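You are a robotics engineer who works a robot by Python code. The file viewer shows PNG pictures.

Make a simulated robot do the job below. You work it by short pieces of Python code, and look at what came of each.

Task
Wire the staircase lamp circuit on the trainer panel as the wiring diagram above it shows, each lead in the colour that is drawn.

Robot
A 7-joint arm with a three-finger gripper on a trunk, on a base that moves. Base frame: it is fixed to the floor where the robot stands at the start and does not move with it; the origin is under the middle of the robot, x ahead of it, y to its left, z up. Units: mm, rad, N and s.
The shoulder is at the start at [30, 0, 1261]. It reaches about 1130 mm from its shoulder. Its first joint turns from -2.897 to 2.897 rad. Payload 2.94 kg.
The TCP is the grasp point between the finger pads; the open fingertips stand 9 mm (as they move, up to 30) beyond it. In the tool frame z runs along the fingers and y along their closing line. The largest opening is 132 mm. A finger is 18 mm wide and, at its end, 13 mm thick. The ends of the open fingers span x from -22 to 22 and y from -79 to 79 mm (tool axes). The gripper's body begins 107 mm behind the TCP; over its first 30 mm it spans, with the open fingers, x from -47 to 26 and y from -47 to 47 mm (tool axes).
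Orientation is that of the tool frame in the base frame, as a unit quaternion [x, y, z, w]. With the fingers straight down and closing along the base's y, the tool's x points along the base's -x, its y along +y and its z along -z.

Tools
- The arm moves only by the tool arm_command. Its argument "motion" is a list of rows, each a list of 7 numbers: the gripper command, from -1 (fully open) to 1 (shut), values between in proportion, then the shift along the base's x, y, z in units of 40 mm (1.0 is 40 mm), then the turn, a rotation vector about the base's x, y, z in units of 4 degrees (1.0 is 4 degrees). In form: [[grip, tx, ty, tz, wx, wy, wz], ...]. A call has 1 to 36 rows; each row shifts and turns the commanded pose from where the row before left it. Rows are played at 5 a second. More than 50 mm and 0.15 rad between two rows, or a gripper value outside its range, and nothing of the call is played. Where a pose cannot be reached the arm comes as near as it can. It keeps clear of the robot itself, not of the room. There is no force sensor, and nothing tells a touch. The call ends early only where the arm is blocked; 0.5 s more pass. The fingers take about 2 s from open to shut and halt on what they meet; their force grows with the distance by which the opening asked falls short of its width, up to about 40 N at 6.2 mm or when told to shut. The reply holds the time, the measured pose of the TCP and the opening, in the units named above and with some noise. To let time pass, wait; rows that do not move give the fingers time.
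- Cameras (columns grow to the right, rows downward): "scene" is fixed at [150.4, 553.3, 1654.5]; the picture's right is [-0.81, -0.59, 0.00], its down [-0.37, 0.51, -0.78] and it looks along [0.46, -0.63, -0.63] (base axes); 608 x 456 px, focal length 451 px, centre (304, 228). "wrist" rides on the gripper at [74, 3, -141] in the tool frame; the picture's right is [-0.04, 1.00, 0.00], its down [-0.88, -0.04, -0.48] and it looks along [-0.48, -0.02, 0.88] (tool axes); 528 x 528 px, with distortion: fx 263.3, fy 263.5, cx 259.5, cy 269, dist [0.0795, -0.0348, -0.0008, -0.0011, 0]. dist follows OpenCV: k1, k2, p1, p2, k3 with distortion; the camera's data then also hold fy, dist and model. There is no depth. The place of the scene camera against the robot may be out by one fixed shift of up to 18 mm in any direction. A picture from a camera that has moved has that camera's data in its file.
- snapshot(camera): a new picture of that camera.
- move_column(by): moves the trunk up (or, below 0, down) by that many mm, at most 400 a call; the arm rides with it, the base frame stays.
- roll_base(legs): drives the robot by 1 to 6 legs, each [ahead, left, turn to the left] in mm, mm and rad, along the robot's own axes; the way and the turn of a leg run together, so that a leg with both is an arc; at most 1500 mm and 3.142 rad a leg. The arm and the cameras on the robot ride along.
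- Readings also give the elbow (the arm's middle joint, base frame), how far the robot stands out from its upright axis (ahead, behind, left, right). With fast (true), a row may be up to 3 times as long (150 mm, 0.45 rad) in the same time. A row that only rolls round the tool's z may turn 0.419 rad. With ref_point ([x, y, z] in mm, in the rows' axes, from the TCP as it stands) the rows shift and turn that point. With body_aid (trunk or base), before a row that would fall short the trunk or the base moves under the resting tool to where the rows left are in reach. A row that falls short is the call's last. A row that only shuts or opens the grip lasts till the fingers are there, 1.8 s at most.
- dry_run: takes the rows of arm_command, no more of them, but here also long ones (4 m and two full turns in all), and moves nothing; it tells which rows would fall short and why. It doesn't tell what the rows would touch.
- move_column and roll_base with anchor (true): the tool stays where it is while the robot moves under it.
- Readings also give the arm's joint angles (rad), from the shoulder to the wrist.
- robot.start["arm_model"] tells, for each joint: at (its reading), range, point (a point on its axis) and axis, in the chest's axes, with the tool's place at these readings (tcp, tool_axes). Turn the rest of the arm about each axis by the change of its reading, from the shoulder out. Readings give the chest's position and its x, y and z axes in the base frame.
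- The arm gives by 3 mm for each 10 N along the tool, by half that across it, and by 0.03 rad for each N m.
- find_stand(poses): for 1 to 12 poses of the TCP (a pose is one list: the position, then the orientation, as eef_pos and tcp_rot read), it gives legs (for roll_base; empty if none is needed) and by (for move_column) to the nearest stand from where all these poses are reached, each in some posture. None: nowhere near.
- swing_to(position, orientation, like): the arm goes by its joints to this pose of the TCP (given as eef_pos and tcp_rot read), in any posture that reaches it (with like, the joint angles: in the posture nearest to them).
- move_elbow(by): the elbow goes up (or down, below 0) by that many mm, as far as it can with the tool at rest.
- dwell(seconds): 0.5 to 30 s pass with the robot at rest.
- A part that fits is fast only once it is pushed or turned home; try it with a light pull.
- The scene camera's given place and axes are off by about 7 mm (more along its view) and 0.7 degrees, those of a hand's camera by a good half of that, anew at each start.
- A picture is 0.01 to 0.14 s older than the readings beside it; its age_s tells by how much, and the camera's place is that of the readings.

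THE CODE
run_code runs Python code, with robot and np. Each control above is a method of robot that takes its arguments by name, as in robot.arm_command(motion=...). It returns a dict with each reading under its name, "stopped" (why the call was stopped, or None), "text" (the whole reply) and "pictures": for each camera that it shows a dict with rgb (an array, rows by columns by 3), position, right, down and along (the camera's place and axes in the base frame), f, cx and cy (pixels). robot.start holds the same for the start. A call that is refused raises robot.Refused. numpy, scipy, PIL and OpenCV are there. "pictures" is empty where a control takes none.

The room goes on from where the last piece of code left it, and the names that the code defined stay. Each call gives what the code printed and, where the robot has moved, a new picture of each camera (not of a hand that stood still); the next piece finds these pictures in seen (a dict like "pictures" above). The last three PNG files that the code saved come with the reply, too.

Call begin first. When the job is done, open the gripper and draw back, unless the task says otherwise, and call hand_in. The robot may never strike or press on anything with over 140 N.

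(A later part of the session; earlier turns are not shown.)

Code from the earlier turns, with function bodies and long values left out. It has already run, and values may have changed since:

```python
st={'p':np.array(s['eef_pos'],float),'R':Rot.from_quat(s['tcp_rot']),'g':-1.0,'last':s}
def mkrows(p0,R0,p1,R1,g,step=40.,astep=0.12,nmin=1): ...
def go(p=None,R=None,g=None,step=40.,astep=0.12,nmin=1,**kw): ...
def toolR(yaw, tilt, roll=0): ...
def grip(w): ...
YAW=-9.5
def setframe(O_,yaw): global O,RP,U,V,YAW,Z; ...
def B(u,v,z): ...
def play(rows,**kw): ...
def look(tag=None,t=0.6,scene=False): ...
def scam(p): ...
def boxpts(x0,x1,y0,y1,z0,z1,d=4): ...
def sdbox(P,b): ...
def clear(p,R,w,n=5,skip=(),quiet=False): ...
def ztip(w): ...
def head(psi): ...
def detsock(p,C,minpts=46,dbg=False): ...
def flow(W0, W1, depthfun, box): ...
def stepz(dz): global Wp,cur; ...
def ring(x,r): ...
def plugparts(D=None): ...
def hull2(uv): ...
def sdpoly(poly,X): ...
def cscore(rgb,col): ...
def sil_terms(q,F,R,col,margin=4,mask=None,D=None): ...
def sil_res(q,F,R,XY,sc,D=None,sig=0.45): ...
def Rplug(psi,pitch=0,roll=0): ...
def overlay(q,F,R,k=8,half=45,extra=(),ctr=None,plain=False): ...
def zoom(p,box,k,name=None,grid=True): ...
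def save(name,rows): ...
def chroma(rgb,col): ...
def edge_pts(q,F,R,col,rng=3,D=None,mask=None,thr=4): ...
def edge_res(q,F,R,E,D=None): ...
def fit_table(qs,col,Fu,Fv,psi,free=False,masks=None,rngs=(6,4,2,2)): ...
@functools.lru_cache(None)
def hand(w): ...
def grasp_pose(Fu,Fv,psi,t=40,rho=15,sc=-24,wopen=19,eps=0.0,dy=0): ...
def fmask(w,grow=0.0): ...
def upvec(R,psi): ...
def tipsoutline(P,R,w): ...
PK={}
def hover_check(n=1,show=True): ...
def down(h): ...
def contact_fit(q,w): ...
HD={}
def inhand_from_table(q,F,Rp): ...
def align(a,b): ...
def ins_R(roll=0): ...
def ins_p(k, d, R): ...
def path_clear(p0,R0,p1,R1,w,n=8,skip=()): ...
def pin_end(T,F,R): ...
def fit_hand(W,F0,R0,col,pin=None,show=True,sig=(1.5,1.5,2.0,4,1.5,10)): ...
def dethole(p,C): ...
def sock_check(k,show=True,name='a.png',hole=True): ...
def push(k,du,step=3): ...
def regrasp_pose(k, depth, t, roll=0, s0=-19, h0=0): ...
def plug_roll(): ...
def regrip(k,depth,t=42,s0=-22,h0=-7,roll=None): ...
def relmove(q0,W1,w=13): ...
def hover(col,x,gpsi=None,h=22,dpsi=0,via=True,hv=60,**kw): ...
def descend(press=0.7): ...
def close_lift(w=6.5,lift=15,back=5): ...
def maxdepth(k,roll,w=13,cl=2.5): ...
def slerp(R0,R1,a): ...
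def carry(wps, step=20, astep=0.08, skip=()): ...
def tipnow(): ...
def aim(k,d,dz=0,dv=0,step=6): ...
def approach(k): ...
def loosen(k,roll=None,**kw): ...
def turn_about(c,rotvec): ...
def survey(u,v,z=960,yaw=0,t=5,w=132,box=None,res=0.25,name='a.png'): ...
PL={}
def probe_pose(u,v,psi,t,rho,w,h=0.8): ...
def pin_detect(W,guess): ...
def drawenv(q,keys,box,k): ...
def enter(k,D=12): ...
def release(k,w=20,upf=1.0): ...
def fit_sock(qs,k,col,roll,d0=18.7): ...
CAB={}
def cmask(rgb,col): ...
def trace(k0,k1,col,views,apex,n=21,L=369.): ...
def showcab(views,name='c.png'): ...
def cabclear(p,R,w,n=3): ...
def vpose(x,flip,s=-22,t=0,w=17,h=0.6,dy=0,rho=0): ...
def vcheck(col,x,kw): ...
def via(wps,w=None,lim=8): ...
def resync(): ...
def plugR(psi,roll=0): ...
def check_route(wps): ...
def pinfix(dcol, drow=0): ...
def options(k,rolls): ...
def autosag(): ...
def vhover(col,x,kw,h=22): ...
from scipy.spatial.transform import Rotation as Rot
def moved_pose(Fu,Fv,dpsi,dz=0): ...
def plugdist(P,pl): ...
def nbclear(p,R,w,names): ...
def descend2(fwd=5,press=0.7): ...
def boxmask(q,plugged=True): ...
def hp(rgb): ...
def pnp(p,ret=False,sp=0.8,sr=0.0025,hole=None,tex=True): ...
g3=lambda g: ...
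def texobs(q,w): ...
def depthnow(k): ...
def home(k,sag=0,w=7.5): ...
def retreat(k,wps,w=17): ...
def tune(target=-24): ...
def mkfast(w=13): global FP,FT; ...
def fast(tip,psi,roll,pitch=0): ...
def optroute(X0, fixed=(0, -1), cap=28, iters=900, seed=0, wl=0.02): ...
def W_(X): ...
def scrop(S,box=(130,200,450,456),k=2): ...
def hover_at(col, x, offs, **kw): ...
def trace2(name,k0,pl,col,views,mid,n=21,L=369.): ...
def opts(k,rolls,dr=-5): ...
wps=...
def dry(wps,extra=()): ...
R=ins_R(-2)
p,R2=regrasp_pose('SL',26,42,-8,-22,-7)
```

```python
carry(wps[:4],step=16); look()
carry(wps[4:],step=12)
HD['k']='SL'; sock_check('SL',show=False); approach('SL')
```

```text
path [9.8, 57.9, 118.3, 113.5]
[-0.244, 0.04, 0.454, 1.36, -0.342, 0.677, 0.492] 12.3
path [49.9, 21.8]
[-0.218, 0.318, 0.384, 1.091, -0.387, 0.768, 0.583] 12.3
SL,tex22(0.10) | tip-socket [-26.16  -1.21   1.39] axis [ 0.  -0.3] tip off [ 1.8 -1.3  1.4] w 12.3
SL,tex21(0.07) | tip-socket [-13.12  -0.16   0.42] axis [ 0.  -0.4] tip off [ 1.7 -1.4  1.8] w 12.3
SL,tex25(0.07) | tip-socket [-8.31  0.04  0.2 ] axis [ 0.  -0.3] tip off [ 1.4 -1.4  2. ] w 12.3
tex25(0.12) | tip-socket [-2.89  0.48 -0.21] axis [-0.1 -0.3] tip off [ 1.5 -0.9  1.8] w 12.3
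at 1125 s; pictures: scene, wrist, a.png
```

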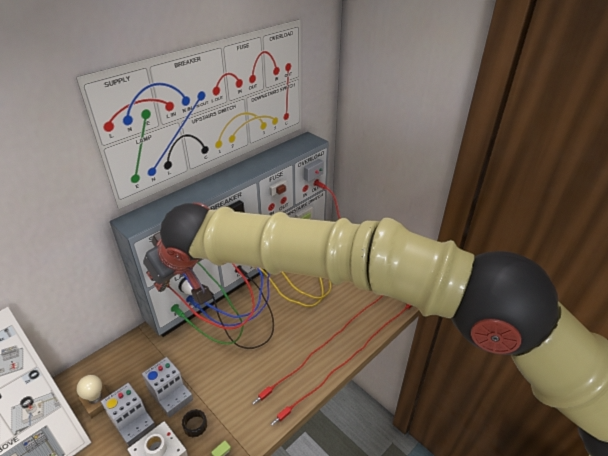

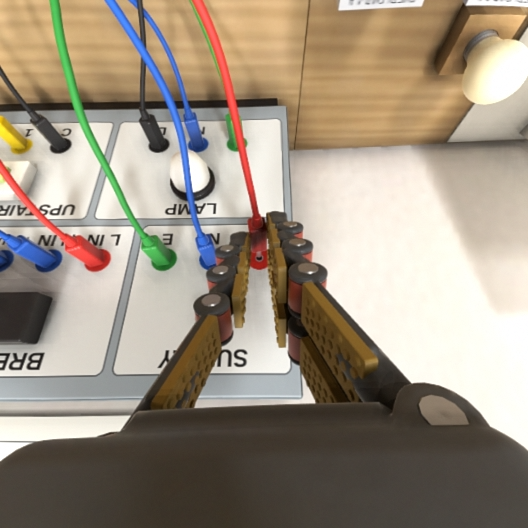

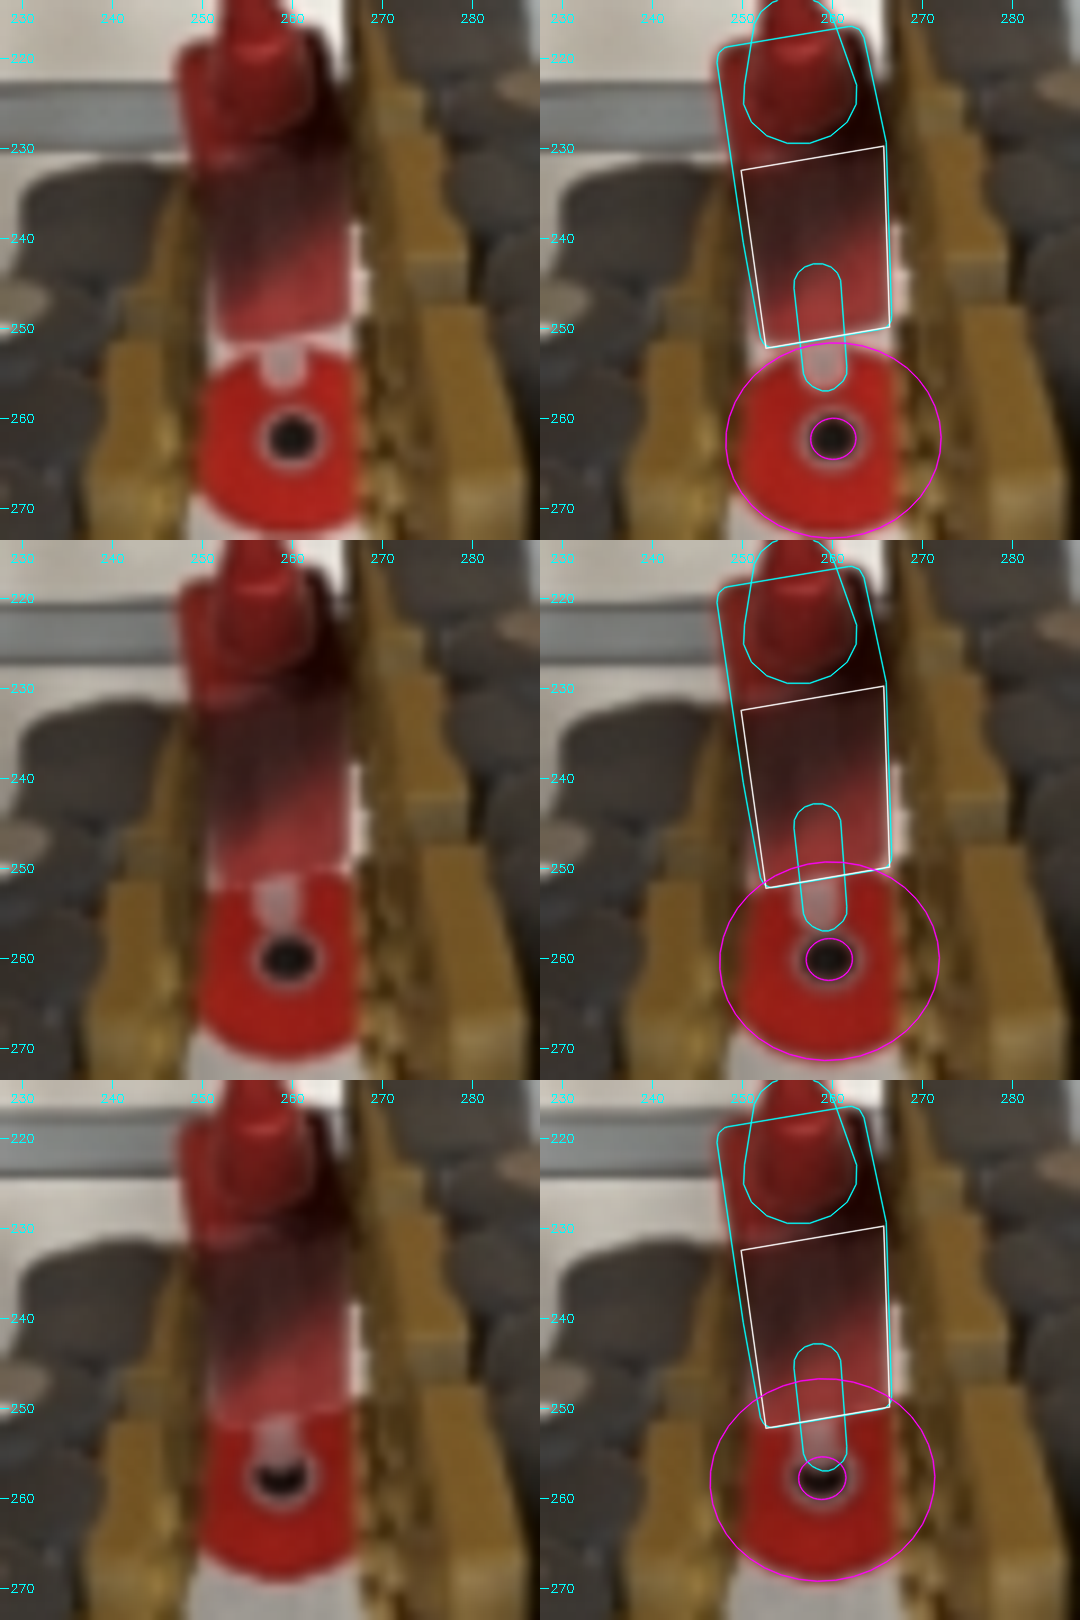

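```python
pinfix(-0.35,0.0); ok=enter('SL',12); print(ok,HD['e'],plug_roll())
if HD['e'][0]>10.3: loosen('SL',roll=-8)
```

```text
tex26(0.08) | tip-socket [ 1.05 -0.03 -0.02] axis [ 0.  -0.4] tip off [ 1.6 -0.9  1.8] w 12.3
tex23(0.09) | tip-socket [ 4.49  0.21 -0.05] axis [ 0.  -0.4] tip off [ 1.5 -0.7  1.8] w 12.3
tex24(0.13) | tip-socket [ 6.61  0.35 -0.21] axis [-0.  -0.5] tip off [ 0.1 -0.5  1.6] w 12.3
tex23(0.10) | tip-socket [10.75  0.32  0.14] axis [ 0.  -0.5] tip off [ 0.8 -0.6  1.9] w 12.3
tex22(0.08) | tip-socket [11.58  0.16  0.19] axis [ 0.  -0.6] tip off [ 0.4 -0.7  2. ] w 12.3
True [11.576  0.161  0.187] -9.890488185446372
tex23(0.07) | tip-socket [11.13  0.08  0.25] axis [ 0.1 -0.4] tip off [ 1.1 -0.8  2. ] w 17.9
roll -8 clear: [(5.7, 'Btip', 'panel'), (11.8, 'T', 'SN'), (13.2, 'Ttip', 'SN'), (15.3, 'Ttip', 'panel')]
tex21(0.08) | tip-socket [12.47 -0.44 -0.31] axis [-0.1  0.1] tip off [ 2.1 -1.2  1.7] w 17.9
at 1135 s; pictures: scene, wrist, b.png, a.png
```

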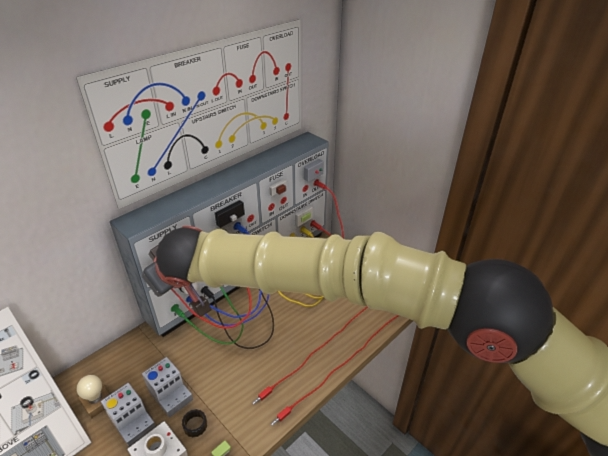

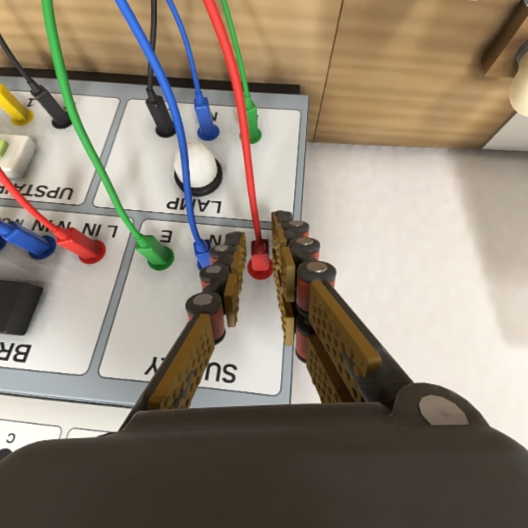

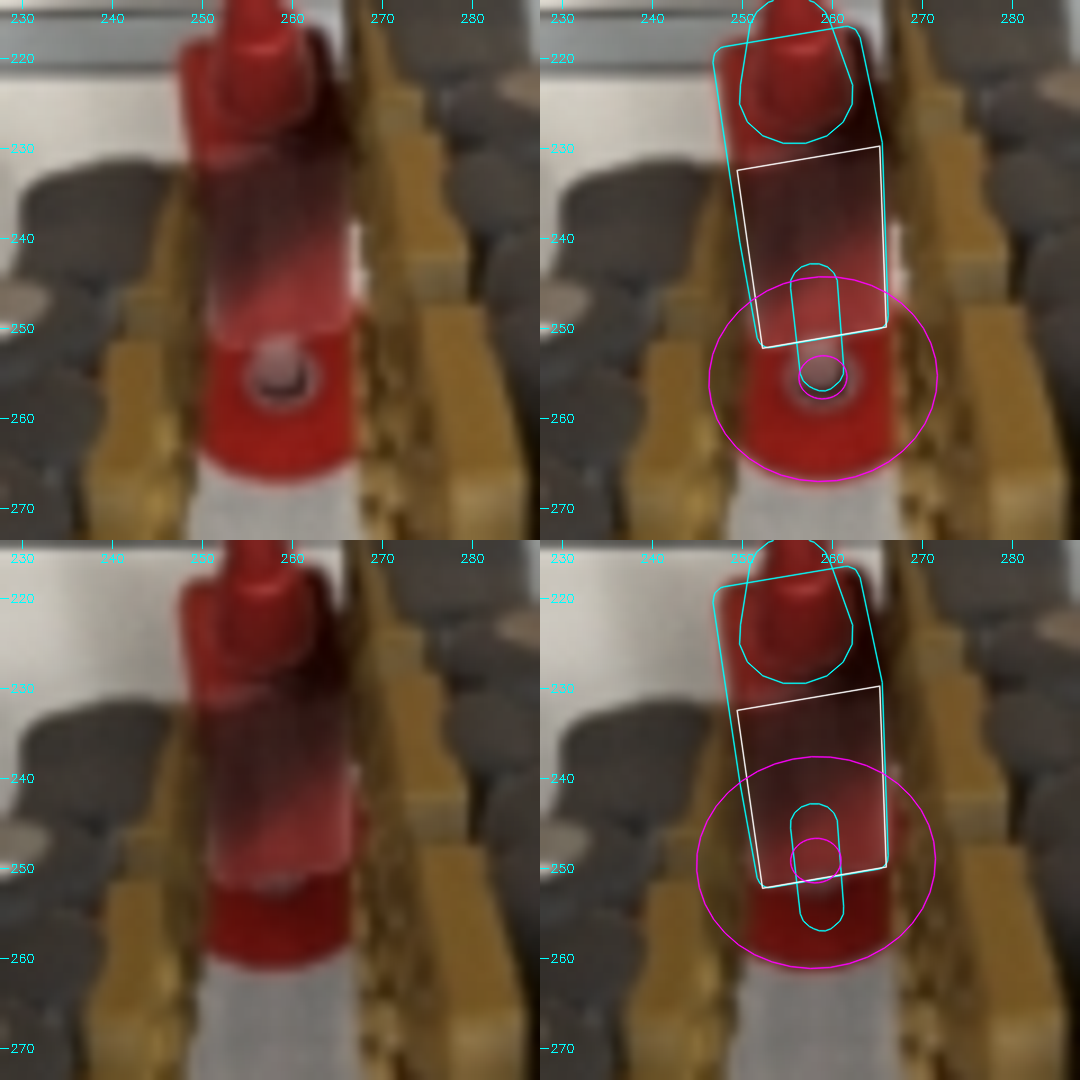

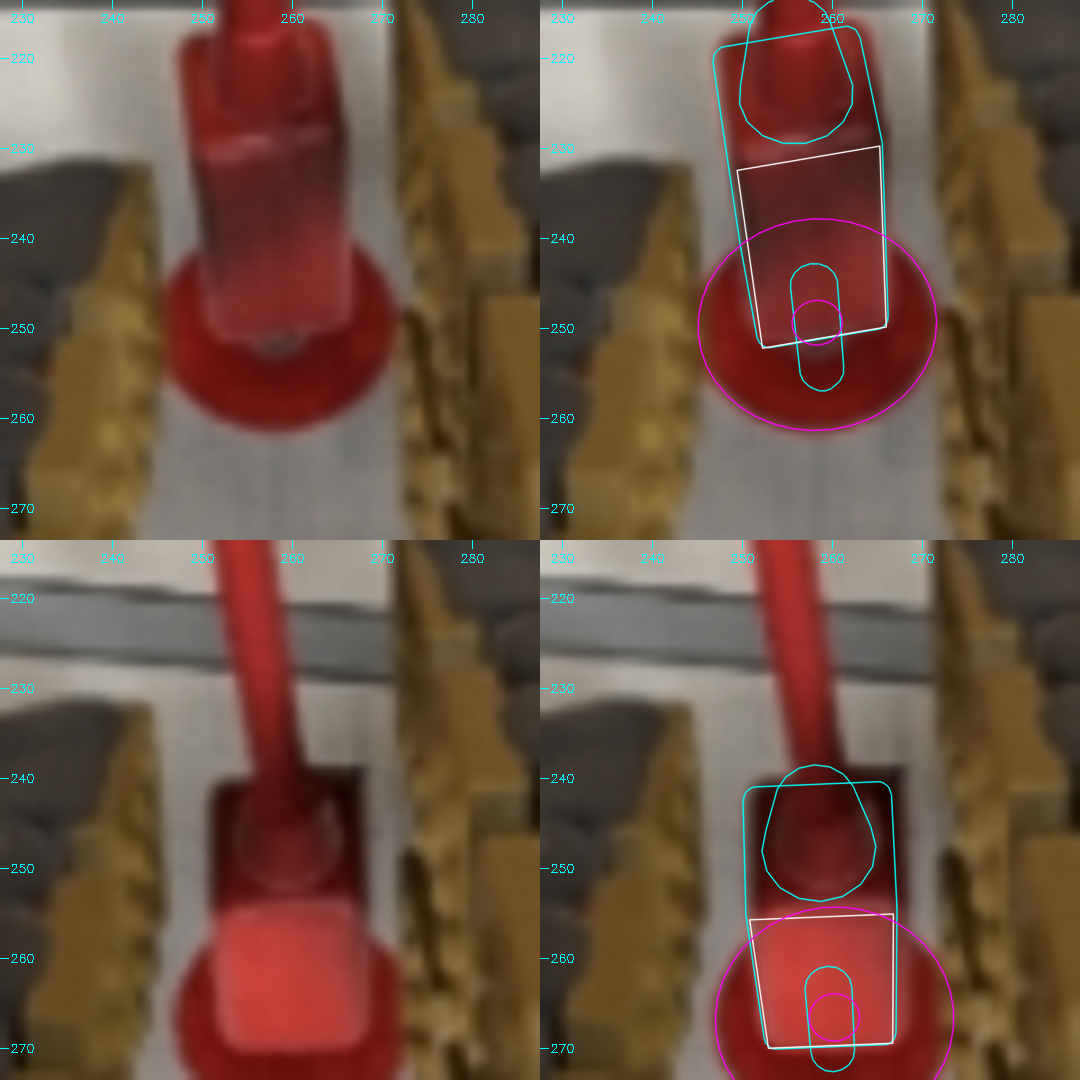

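```python
print(home('SL',sag=1.5))
rows=retreat('SL',[(-14,2,10),(-45,3,30),(-105,-5,38)],w=19)
```

```text
tex28(0.08) | tip-socket [12.27 -0.69 -0.58] axis [-0.6 -1.4] tip off [ 1.9 -1.9  1.4] w 11.7
tex28(0.11) | tip-socket [18.97 -0.25 -0.79] axis [-0.7 -1.6] tip off [-3.4 -1.4  1.2] w 11.7
push log (asked, moved) [(3.0, 1.3), (6.0, 2.8), (8.0, 6.1), (10.0, 6.7), (12.0, 6.8)] depth 12.1 -> 18.9 pull moved -0.01 after -0.03 ['tex29(0.06)']
True
(-14, 2, 10) 9.0 (17, 'Ttip', 'SN-BNI')
(-45, 3, 30) 11.8 (23, 'Ttip', 'SN-BNI')
(-105, -5, 38) 37.1 (49, 'Ttip', 'SN-BNI')
at 1147 s; pictures: scene, wrist, b.png
```

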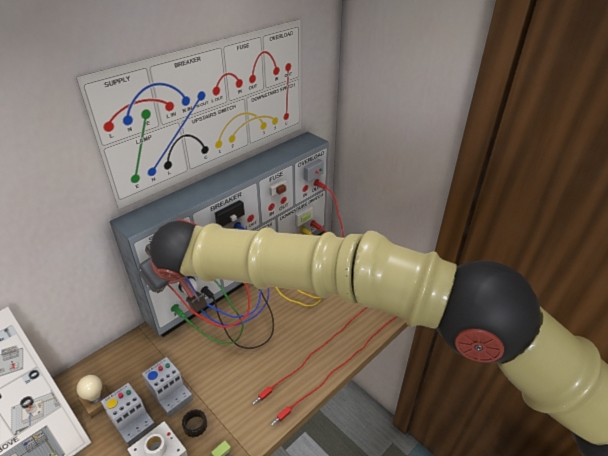

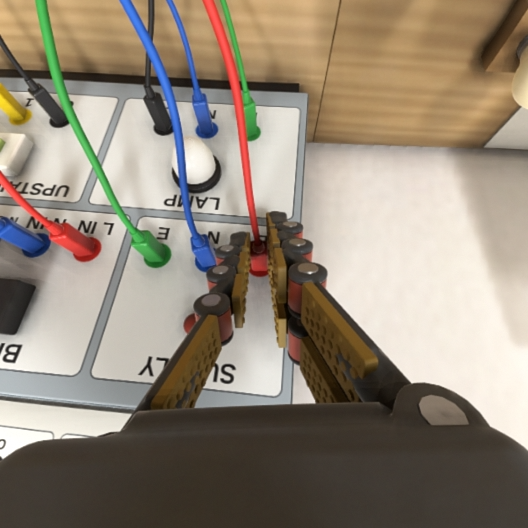

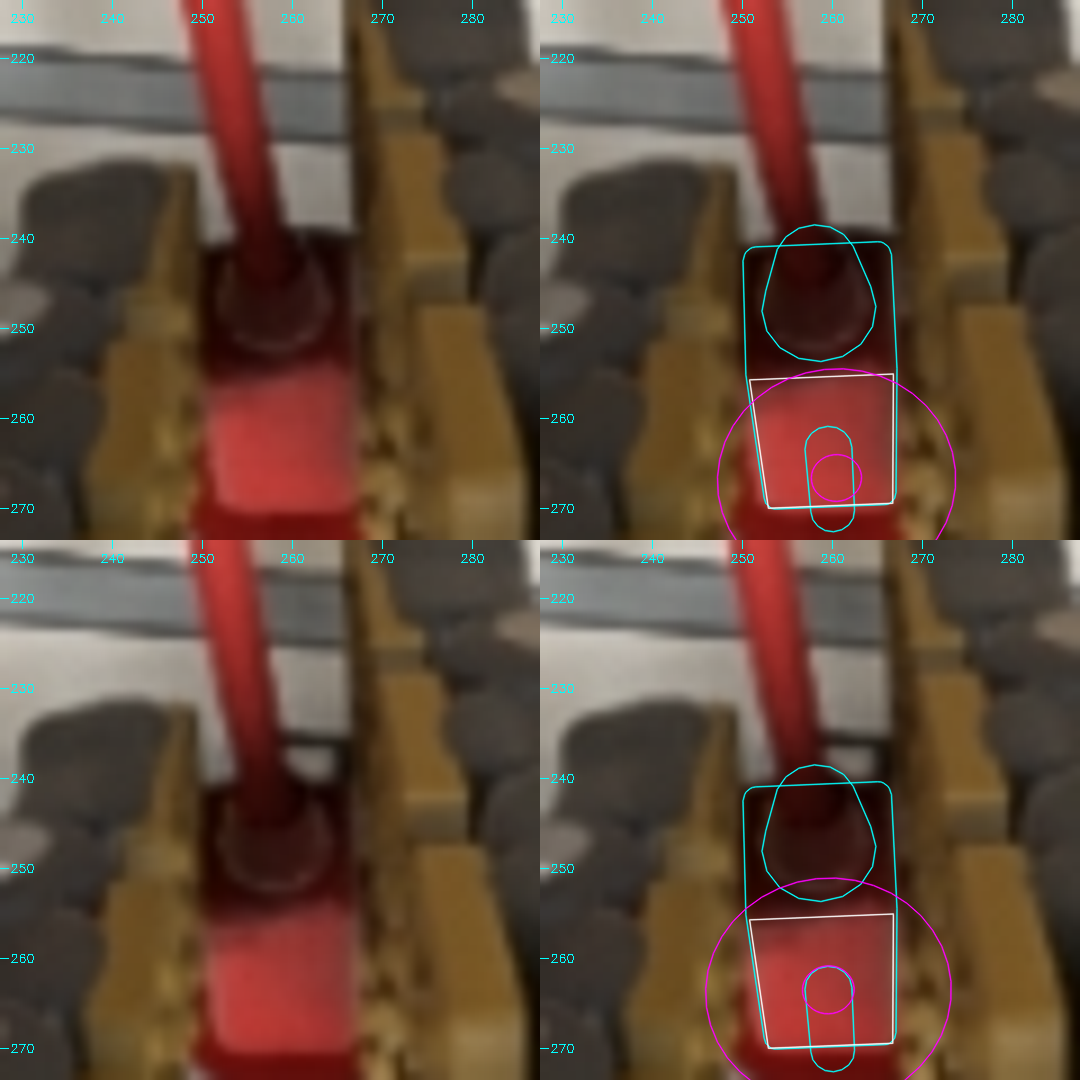

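```python
grip(19); play(rows)
via([((-250,215,1050),toolR(YAW,28,0))],19)
qa=survey(-300,170,1010,yaw=0,t=22,w=132); Sa=scam(qa['S'])
qb=survey(-335,190,960,yaw=30,t=32,w=132); Sb=scam(qb['S'])
trace('SL','BLI','red',[qa,qb,Sb],(-170,185,930)); trace('SN','BNI','blue',[qa,qb,Sb],(-163,141,918)); showcab([qa,qb,Sb])
for n,c,q in (('r8L','red',qa),('r10L','red',qa)):
    xx,F_,Rp_,e=fit_table([q],c,*PL[n],masks=[fmask(131)]); print(n,np.round(PL[n],1),xx.round(1),e)
    if e[1]<0.55: PL[n]=tuple(xx)
x=PL['r8L']; pg,Rg,dep=grasp_pose(*x,t=38,rho=10,wopen=19); print(cabclear(pg,Rg,19,3))
```

```text
via [78.7]
['BLO', 'FI']
[]
SL BLI [[-38, 255, 1006], [-73, 251, 994], [-103, 245, 972], [-130, 233, 950], [-154, 212, 930], [-167, 178, 924], [-162, 144, 937], [-138, 127, 959], [-108, 119, 979], [-74, 118, 995], [-38, 120, 1006]]
SN BNI [[-38, 215, 1006], [-73, 216, 992], [-104, 214, 971], [-133, 200, 951], [-157, 177, 934], [-169, 142, 928], [-159, 109, 939], [-137, 85, 957], [-107, 76, 978], [-74, 77, 996], [-38, 80, 1006]]
r8L [-269.5  214.1   90. ] [-269.8  213.5   90. ] (48, 0.06)
r10L [-329.3  216.5   89.2] [-329.4  215.9   89.3] (57, 0.07)
[(33, 'palm', 'SN-BNI'), (41, 'palm', 'SL-BLI'), (43, 'T', 'SN-BNI')]
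at 1158 s; pictures: scene, wrist, c.png
```

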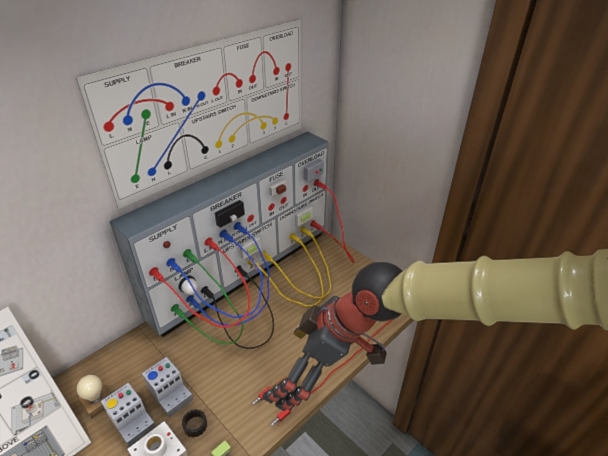

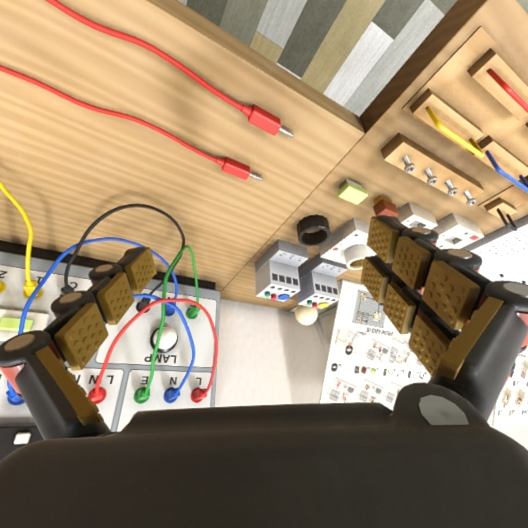

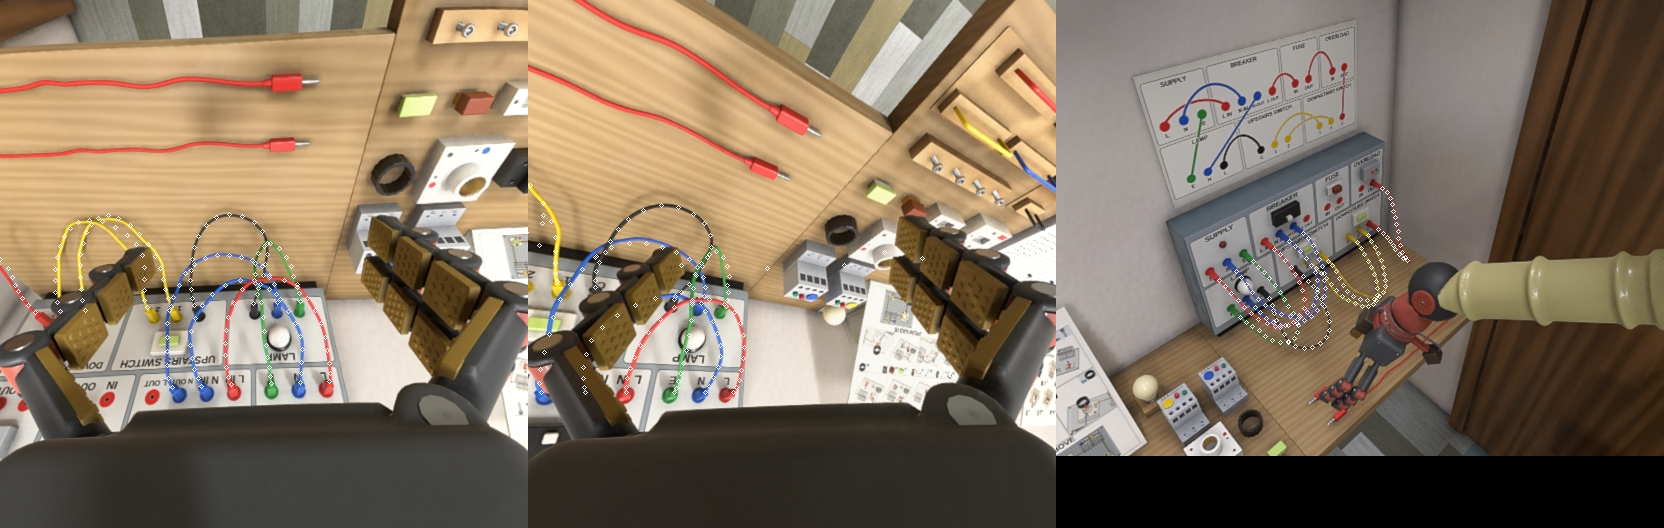

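```python
grip(19)
via([((-300,20,985),toolR(YAW,30,0)),((-290,-140,940),toolR(YAW-55,32,5))],19)
x=PL['r8R']
hover_at('red',x,[(60,15,-5),(16,0,0)],t=38,rho=10,sc=-24,wopen=19)
descend()
```

```text
via [124.4, 105.3]
(60, 15, -5) 59.1 (84, 'A', 'DC-OO')
(16, 0, 0) 15.8 (76, 'A', 'DC-OO')
[0.267, 0.0, 0.834, 1.407, -0.887, 0.873, 2.119]
sockets [] fit [-269.241 -237.398  -89.76 ] (62, 0.13) to go (fwd,left,up) [ -0.64   -3.27  -17.649] rot [-0.397  0.276  0.375] off [ 4.073 -1.588  2.191] depth 5.4
sockets [] fit [-269.584 -236.952  -89.485] (56, 0.17) to go (fwd,left,up) [-0.329 -0.472 -8.373] rot [-0.127 -0.173  0.172] off [ 3.974 -1.498  2.641] depth 5.4
sockets [] fit [-269.801 -236.043  -89.395] (59, 0.29) to go (fwd,left,up) [-1.237 -0.113  0.896] rot [-0.086 -0.194  0.218] off [ 3.895 -1.663  2.283] depth 5.4
low was -0.9 fit [-269.667 -237.8    -89.532] (57, 0.27) sc -24.5 thumb corner above axis 0.8
w 18.6
at 1171 s; pictures: scene, wrist, a.png
```

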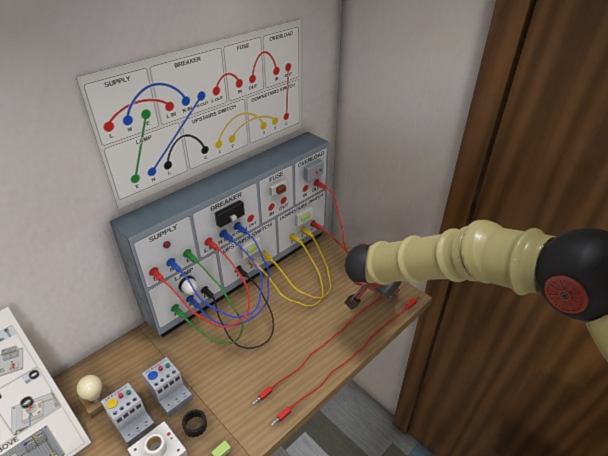

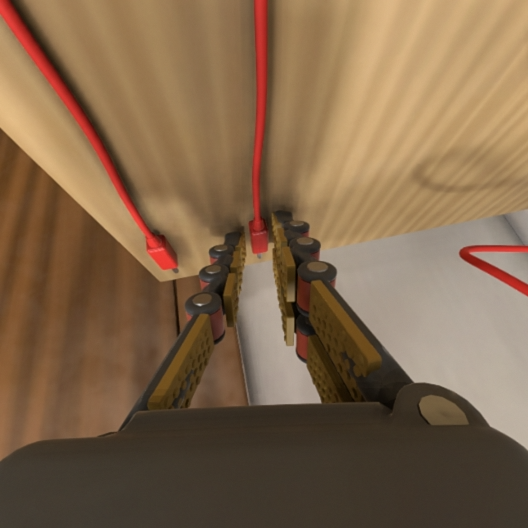

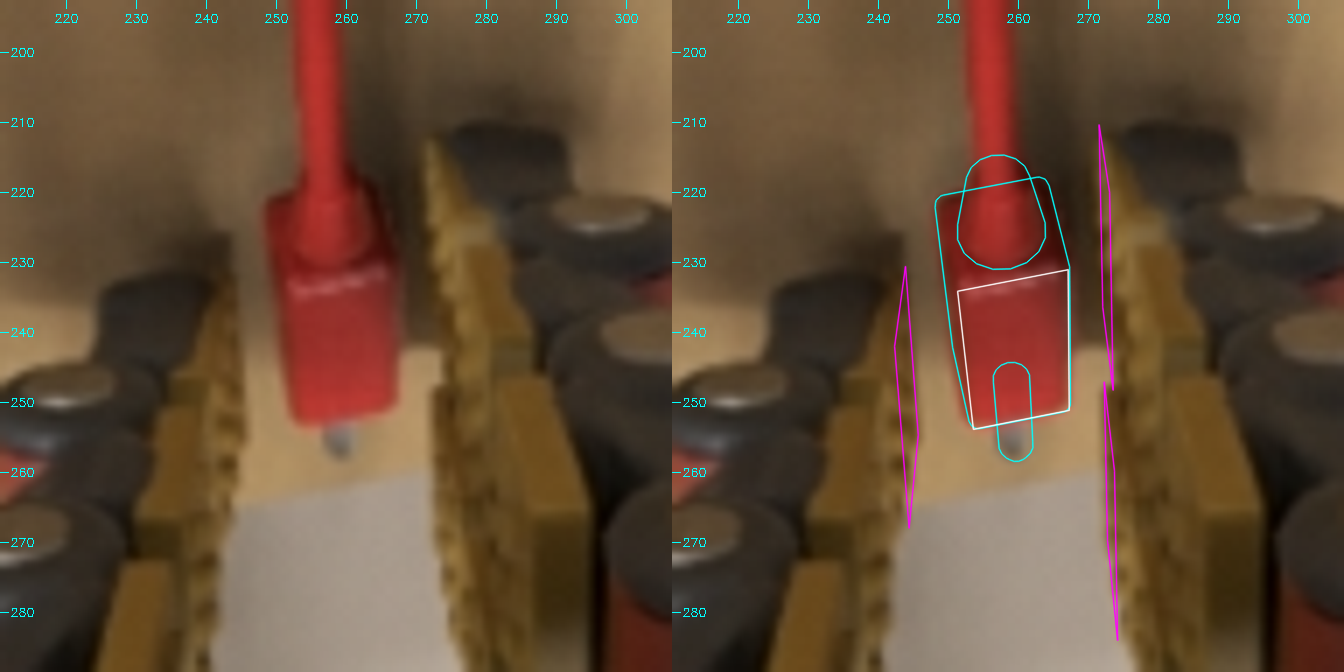

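```python
def relocate(x0,x1,lift=8):
    grip(7.5); pg,Rg=st['p'].copy(),st['R']; F0=B(x0[0],x0[1],807); Rz=Rot.from_euler('z',x1[2]-x0[2],degrees=True)
    p1=B(x1[0],x1[1],807)+Rz.apply(pg-F0); R1=Rz*Rg
    print(cabclear(p1,R1,19,2),min(path_clear(pg+Z*lift,Rg,p1+Z*lift,R1,19,5))); 
    play(mkrows(pg,Rg,pg+Z*lift,Rg,st['g'],4)+mkrows(pg+Z*lift,Rg,p1+Z*lift,R1,st['g'],8,0.05)); look()
    go(p1+Z*1.3,step=3); grip(21); go(st['p']+upvec(R1,x1[2])*25,step=8)
    W=look(scene=True); q=pnp(W); x,F,Rp,e=fit_table([q],'red',*x1,masks=[fmask(21)]); print(x,e); save('a.png',[overlay(q,F,Rp,7,48,plain=True)]); return tuple(x)
PL['r8R']=relocate(PL['r8R'],(-220,-195,-72))
```

```text
[(40, 'B', 'DC-OO'), (48, 'Btip', 'DC-OO')] 4.8
[-220.426 -197.255  -71.715] (62, 0.14)
at 1179 s; pictures: scene, wrist, a.png
```

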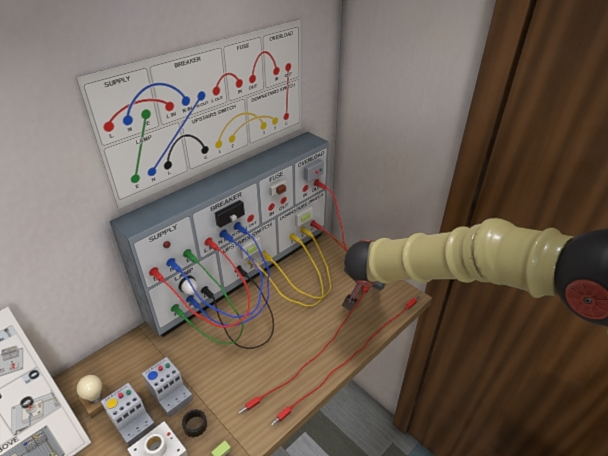

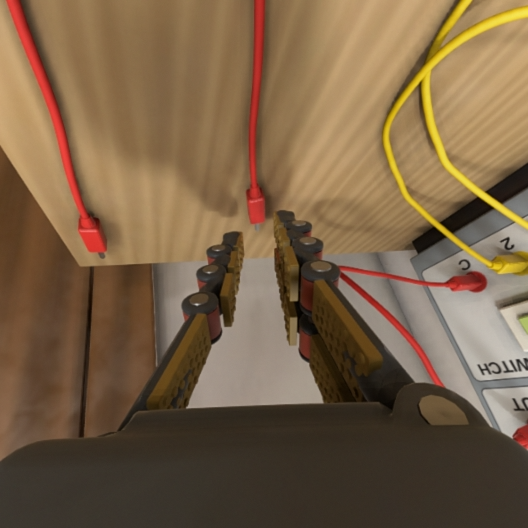

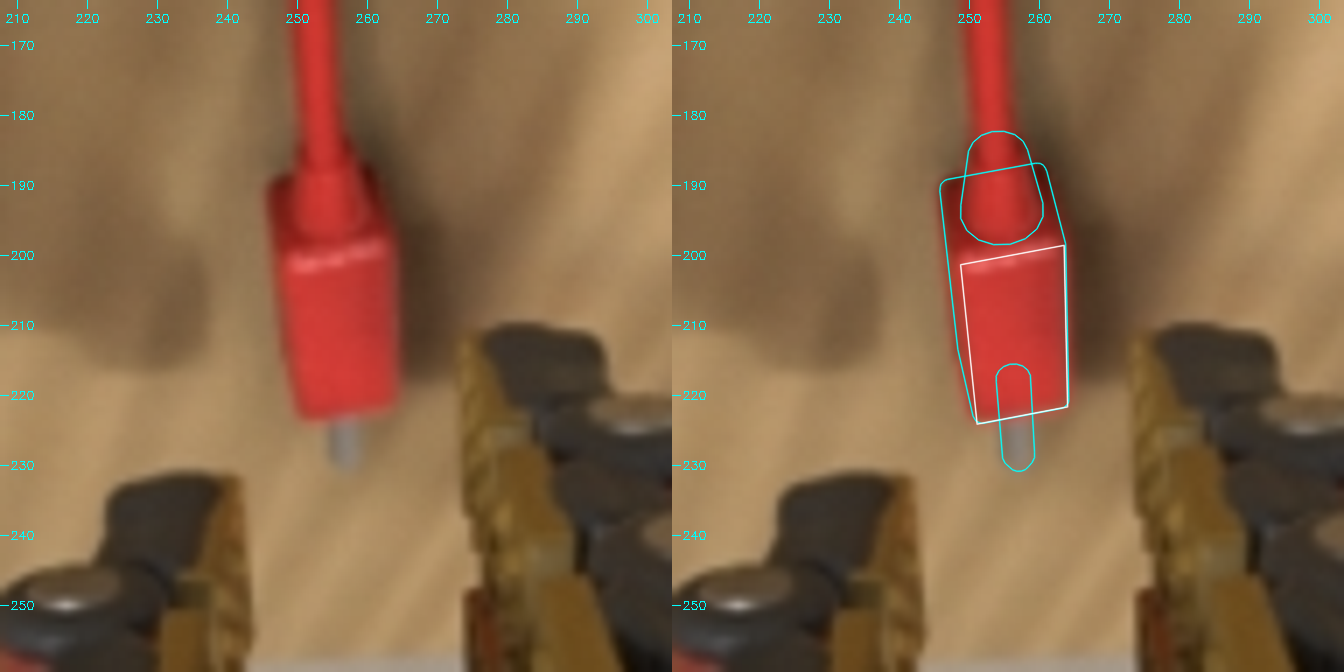

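```python
via([((-265,-150,930),toolR(YAW-55,32,5)),((-300,30,985),toolR(YAW,28,0))],21)
qa=survey(-320,205,950,yaw=35,t=25,w=132)
x,F,Rp,e=fit_table([qa],'red',-270,248,90,masks=[fmask(131)],rngs=(10,6,3,2,2)); print(x,e); save('c.png',[overlay(qa,F,Rp,7,48,plain=True)])
```

```text
via [22.7, 95.2]
[]
[-267.775  246.958   83.865] (51, 0.06)
at 1185 s; pictures: scene, wrist, c.png
```

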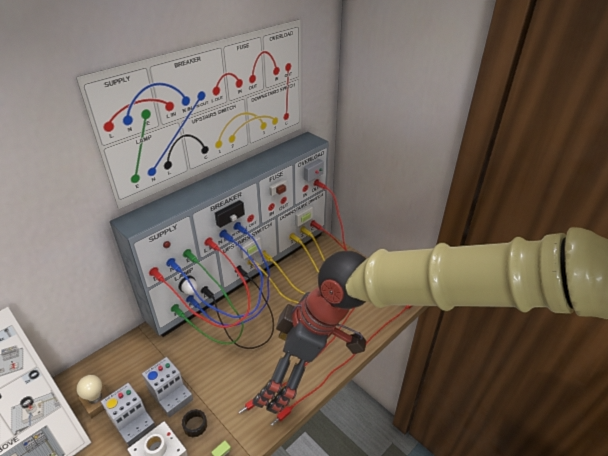

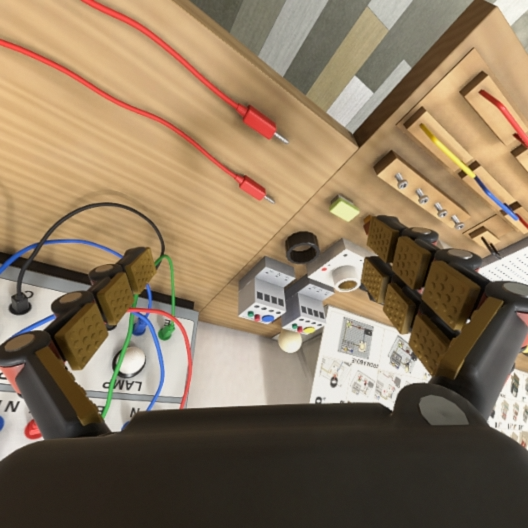

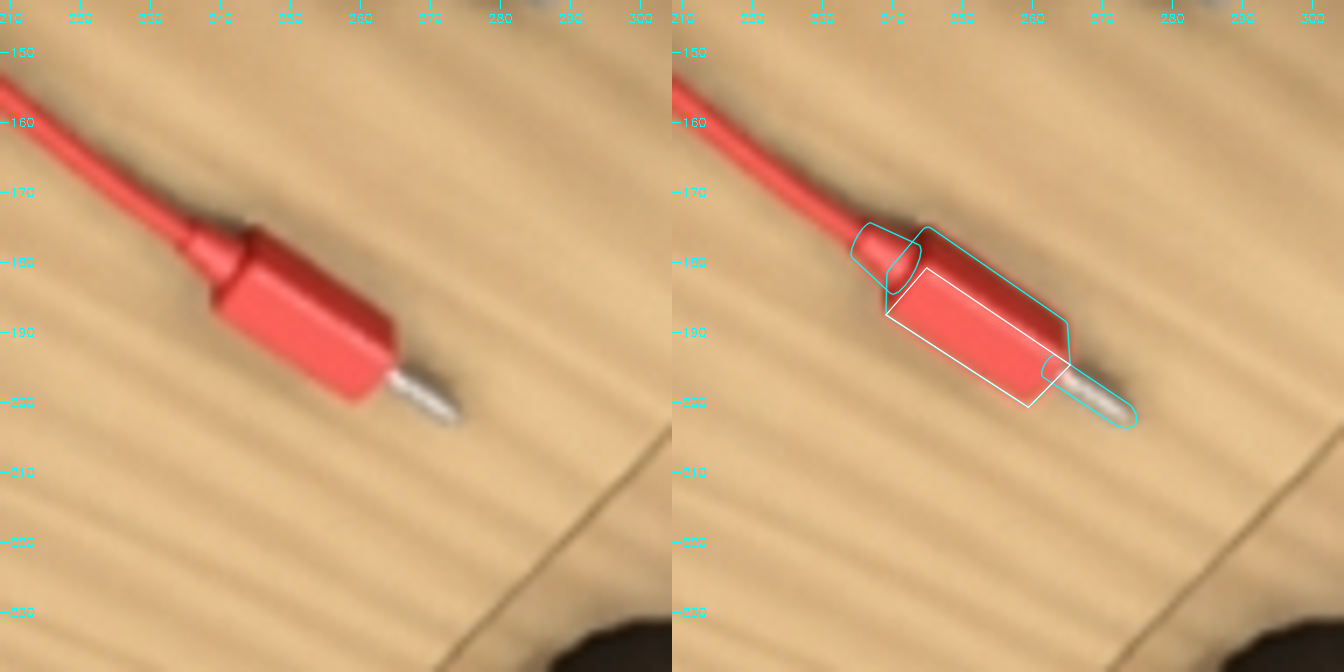

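```python
PL['r8L']=tuple(x); grip(19)
hover_at('red',x,[(60,5,25),(16,0,0)],t=38,rho=10,sc=-24,wopen=19)
descend()
```

```text
(60, 5, 25) 59.1 (69, 'palm', 'SN-BNI')
(16, 0, 0) 15.8 (40, 'palm', 'SL-BLI')
[0.115, 0.244, 0.62, 1.339, 0.764, 1.124, -1.759]
sockets [] fit [-268.312  244.929   84.322] (61, 0.28) to go (fwd,left,up) [  0.034  -0.298 -18.868] rot [ 0.461 -0.272  0.65 ] off [-0.067 -2.051  2.876] depth 5.4
sockets [] fit [-269.289  244.164   84.329] (61, 0.27) to go (fwd,left,up) [-1.236  0.623 -8.323] rot [0.305 0.068 0.279] off [-0.251 -1.652  3.086] depth 5.4
sockets [] fit [-268.214  246.315   84.156] (58, 0.28) to go (fwd,left,up) [ 0.884  0.095 -0.304] rot [0.23  0.085 0.062] off [ 0.81  -1.024  3.899] depth 5.4
low was 0.2 fit [-268.23   245.915   84.207] (59, 0.29) sc -24.6 thumb corner above axis 0.8
w 19.2
at 1194 s; pictures: scene, wrist, a.png
```

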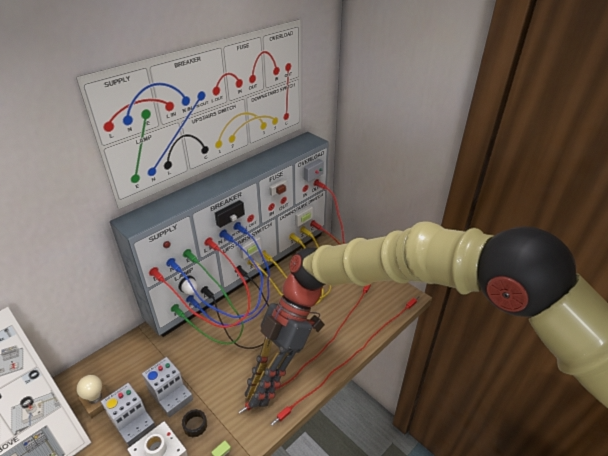

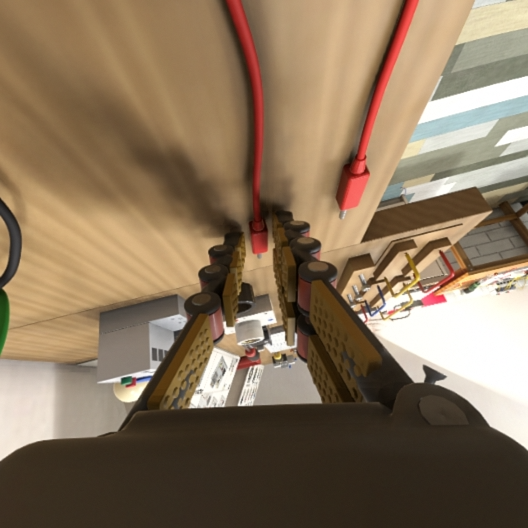

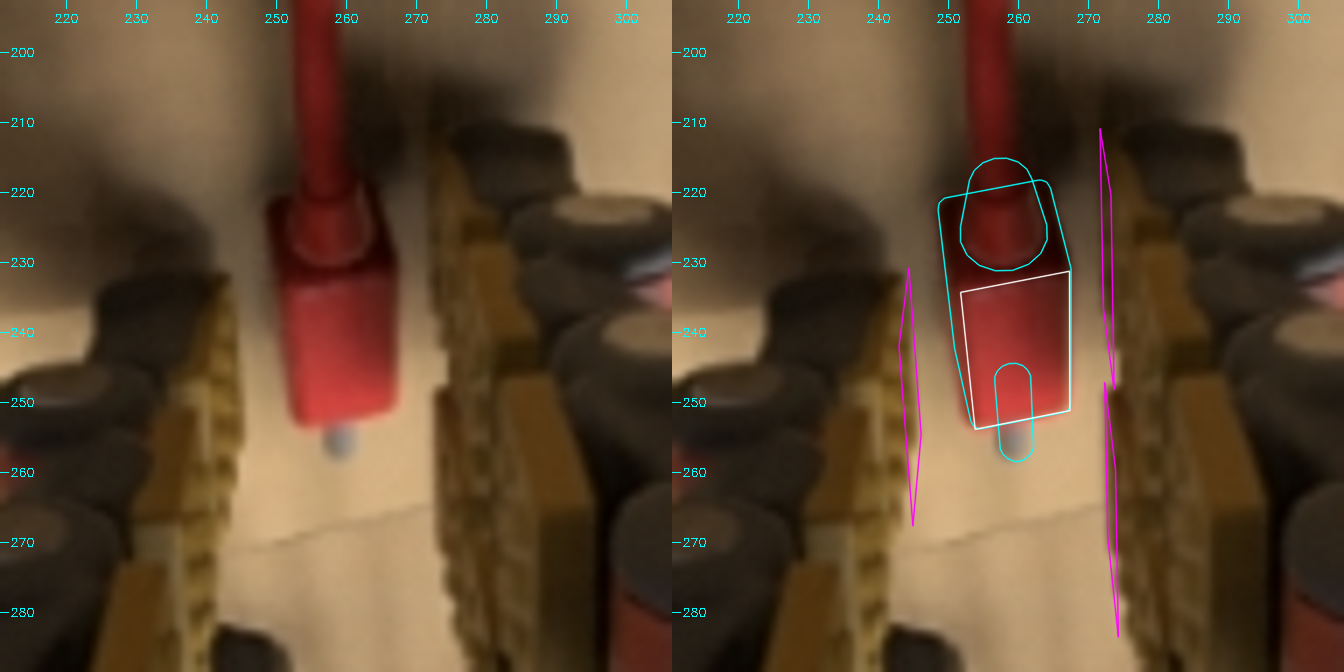

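```python
close_lift(lift=15,back=0)
opts('FO',(-40,-25,0,20,30,40,50),dr=-5)
```

```text
w 12.9 12.9
pin seen at [257.435 258.193] 0.21
in hand: change [ 0.429 -0.834  0.005 -1.047  0.65   3.376] 58 0.46 tip [-24.569  -1.508  53.891] end px [257.612 258.188] tilt 38.3 yaw -1.1
-40 16.5 clear: [(6.7, 'Btip', 'panel'), (9.2, 'T', 'cap'), (10.3, 'Ttip', 'cap')]
   regrip clear: [(5.7, 'Btip', 'panel'), (15.3, 'Ttip', 'panel'), (16.6, 'T', 'cap')]
   open clear: [(12.4, 'Btip', 'panel'), (22.1, 'Ttip', 'panel'), (22.2, 'T', 'cap')]
    [(74, 'palm', 'LN-BNO')]
-25 16.5 clear: [(6.7, 'Btip', 'panel'), (6.7, 'B', 'cap'), (10.8, 'Btip', 'cap')]
   regrip clear: [(5.7, 'Btip', 'panel'), (15.3, 'Ttip', 'panel'), (15.5, 'B', 'cap')]
   open clear: [(12.4, 'Btip', 'panel'), (22.0, 'B', 'cap'), (22.1, 'Ttip', 'panel')]
    [(90, 'Ttip', 'DC-OO')]
0 9.5 clear: [(0.6, 'B', 'cap'), (3.1, 'Btip', 'cap'), (6.7, 'Btip', 'panel')]
   regrip clear: [(5.7, 'Btip', 'panel'), (10.2, 'B', 'cap'), (15.3, 'Ttip', 'panel')]
   open clear: [(12.4, 'Btip', 'panel'), (15.7, 'B', 'cap'), (18.4, 'Btip', 'cap')]
    [(86, 'T', 'DC-OO')]
20 7.0 clear: [(-1.8, 'B', 'cap'), (-1.1, 'Btip', 'cap'), (4.1, 'Btip', 'fuse')]
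   regrip clear: [(5.7, 'Btip', 'panel'), (5.7, 'B', 'cap'), (11.6, 'B', 'fuse')]
   open clear: [(10.5, 'B', 'cap'), (12.4, 'Btip', 'panel'), (13.2, 'Btip', 'cap')]
    [(80, 'T', 'DC-OO')]
30 13.3 clear: [(0.9, 'B', 'cap'), (2.2, 'Btip', 'cap'), (3.1, 'Btip', 'fuse')]
   regrip clear: [(4.0, 'B', 'cap'), (5.7, 'Btip', 'panel'), (10.2, 'Btip', 'cap')]
   open clear: [(8.7, 'B', 'cap'), (11.4, 'Btip', 'cap'), (12.4, 'Btip', 'panel')]
    [(74, 'T', 'DC-OO')]
40 13.8 clear: [(2.7, 'Btip', 'fuse'), (6.7, 'Btip', 'panel'), (7.5, 'Btip', 'cap')]
   regrip clear: [(3.7, 'B', 'cap'), (5.7, 'Btip', 'panel'), (10.2, 'B', 'fuse')]
   open clear: [(7.6, 'B', 'cap'), (10.6, 'Btip', 'cap'), (12.4, 'Btip', 'panel')]
    [(66, 'T', 'DC-OO')]
50 -10 clear: [(-15.9, 'wrist', 'wall'), (3.1, 'Btip', 'fuse'), (6.7, 'Btip', 'panel')]
   regrip clear: [(5.7, 'Btip', 'panel'), (8.6, 'B', 'cap'), (10.2, 'B', 'fuse')]
   open clear: [(8.5, 'B', 'cap'), (12.0, 'Btip', 'cap'), (12.4, 'Btip', 'panel')]
    [(54, 'T', 'DC-OO')]
at 1196 s; pictures: scene, wrist, b.png
```

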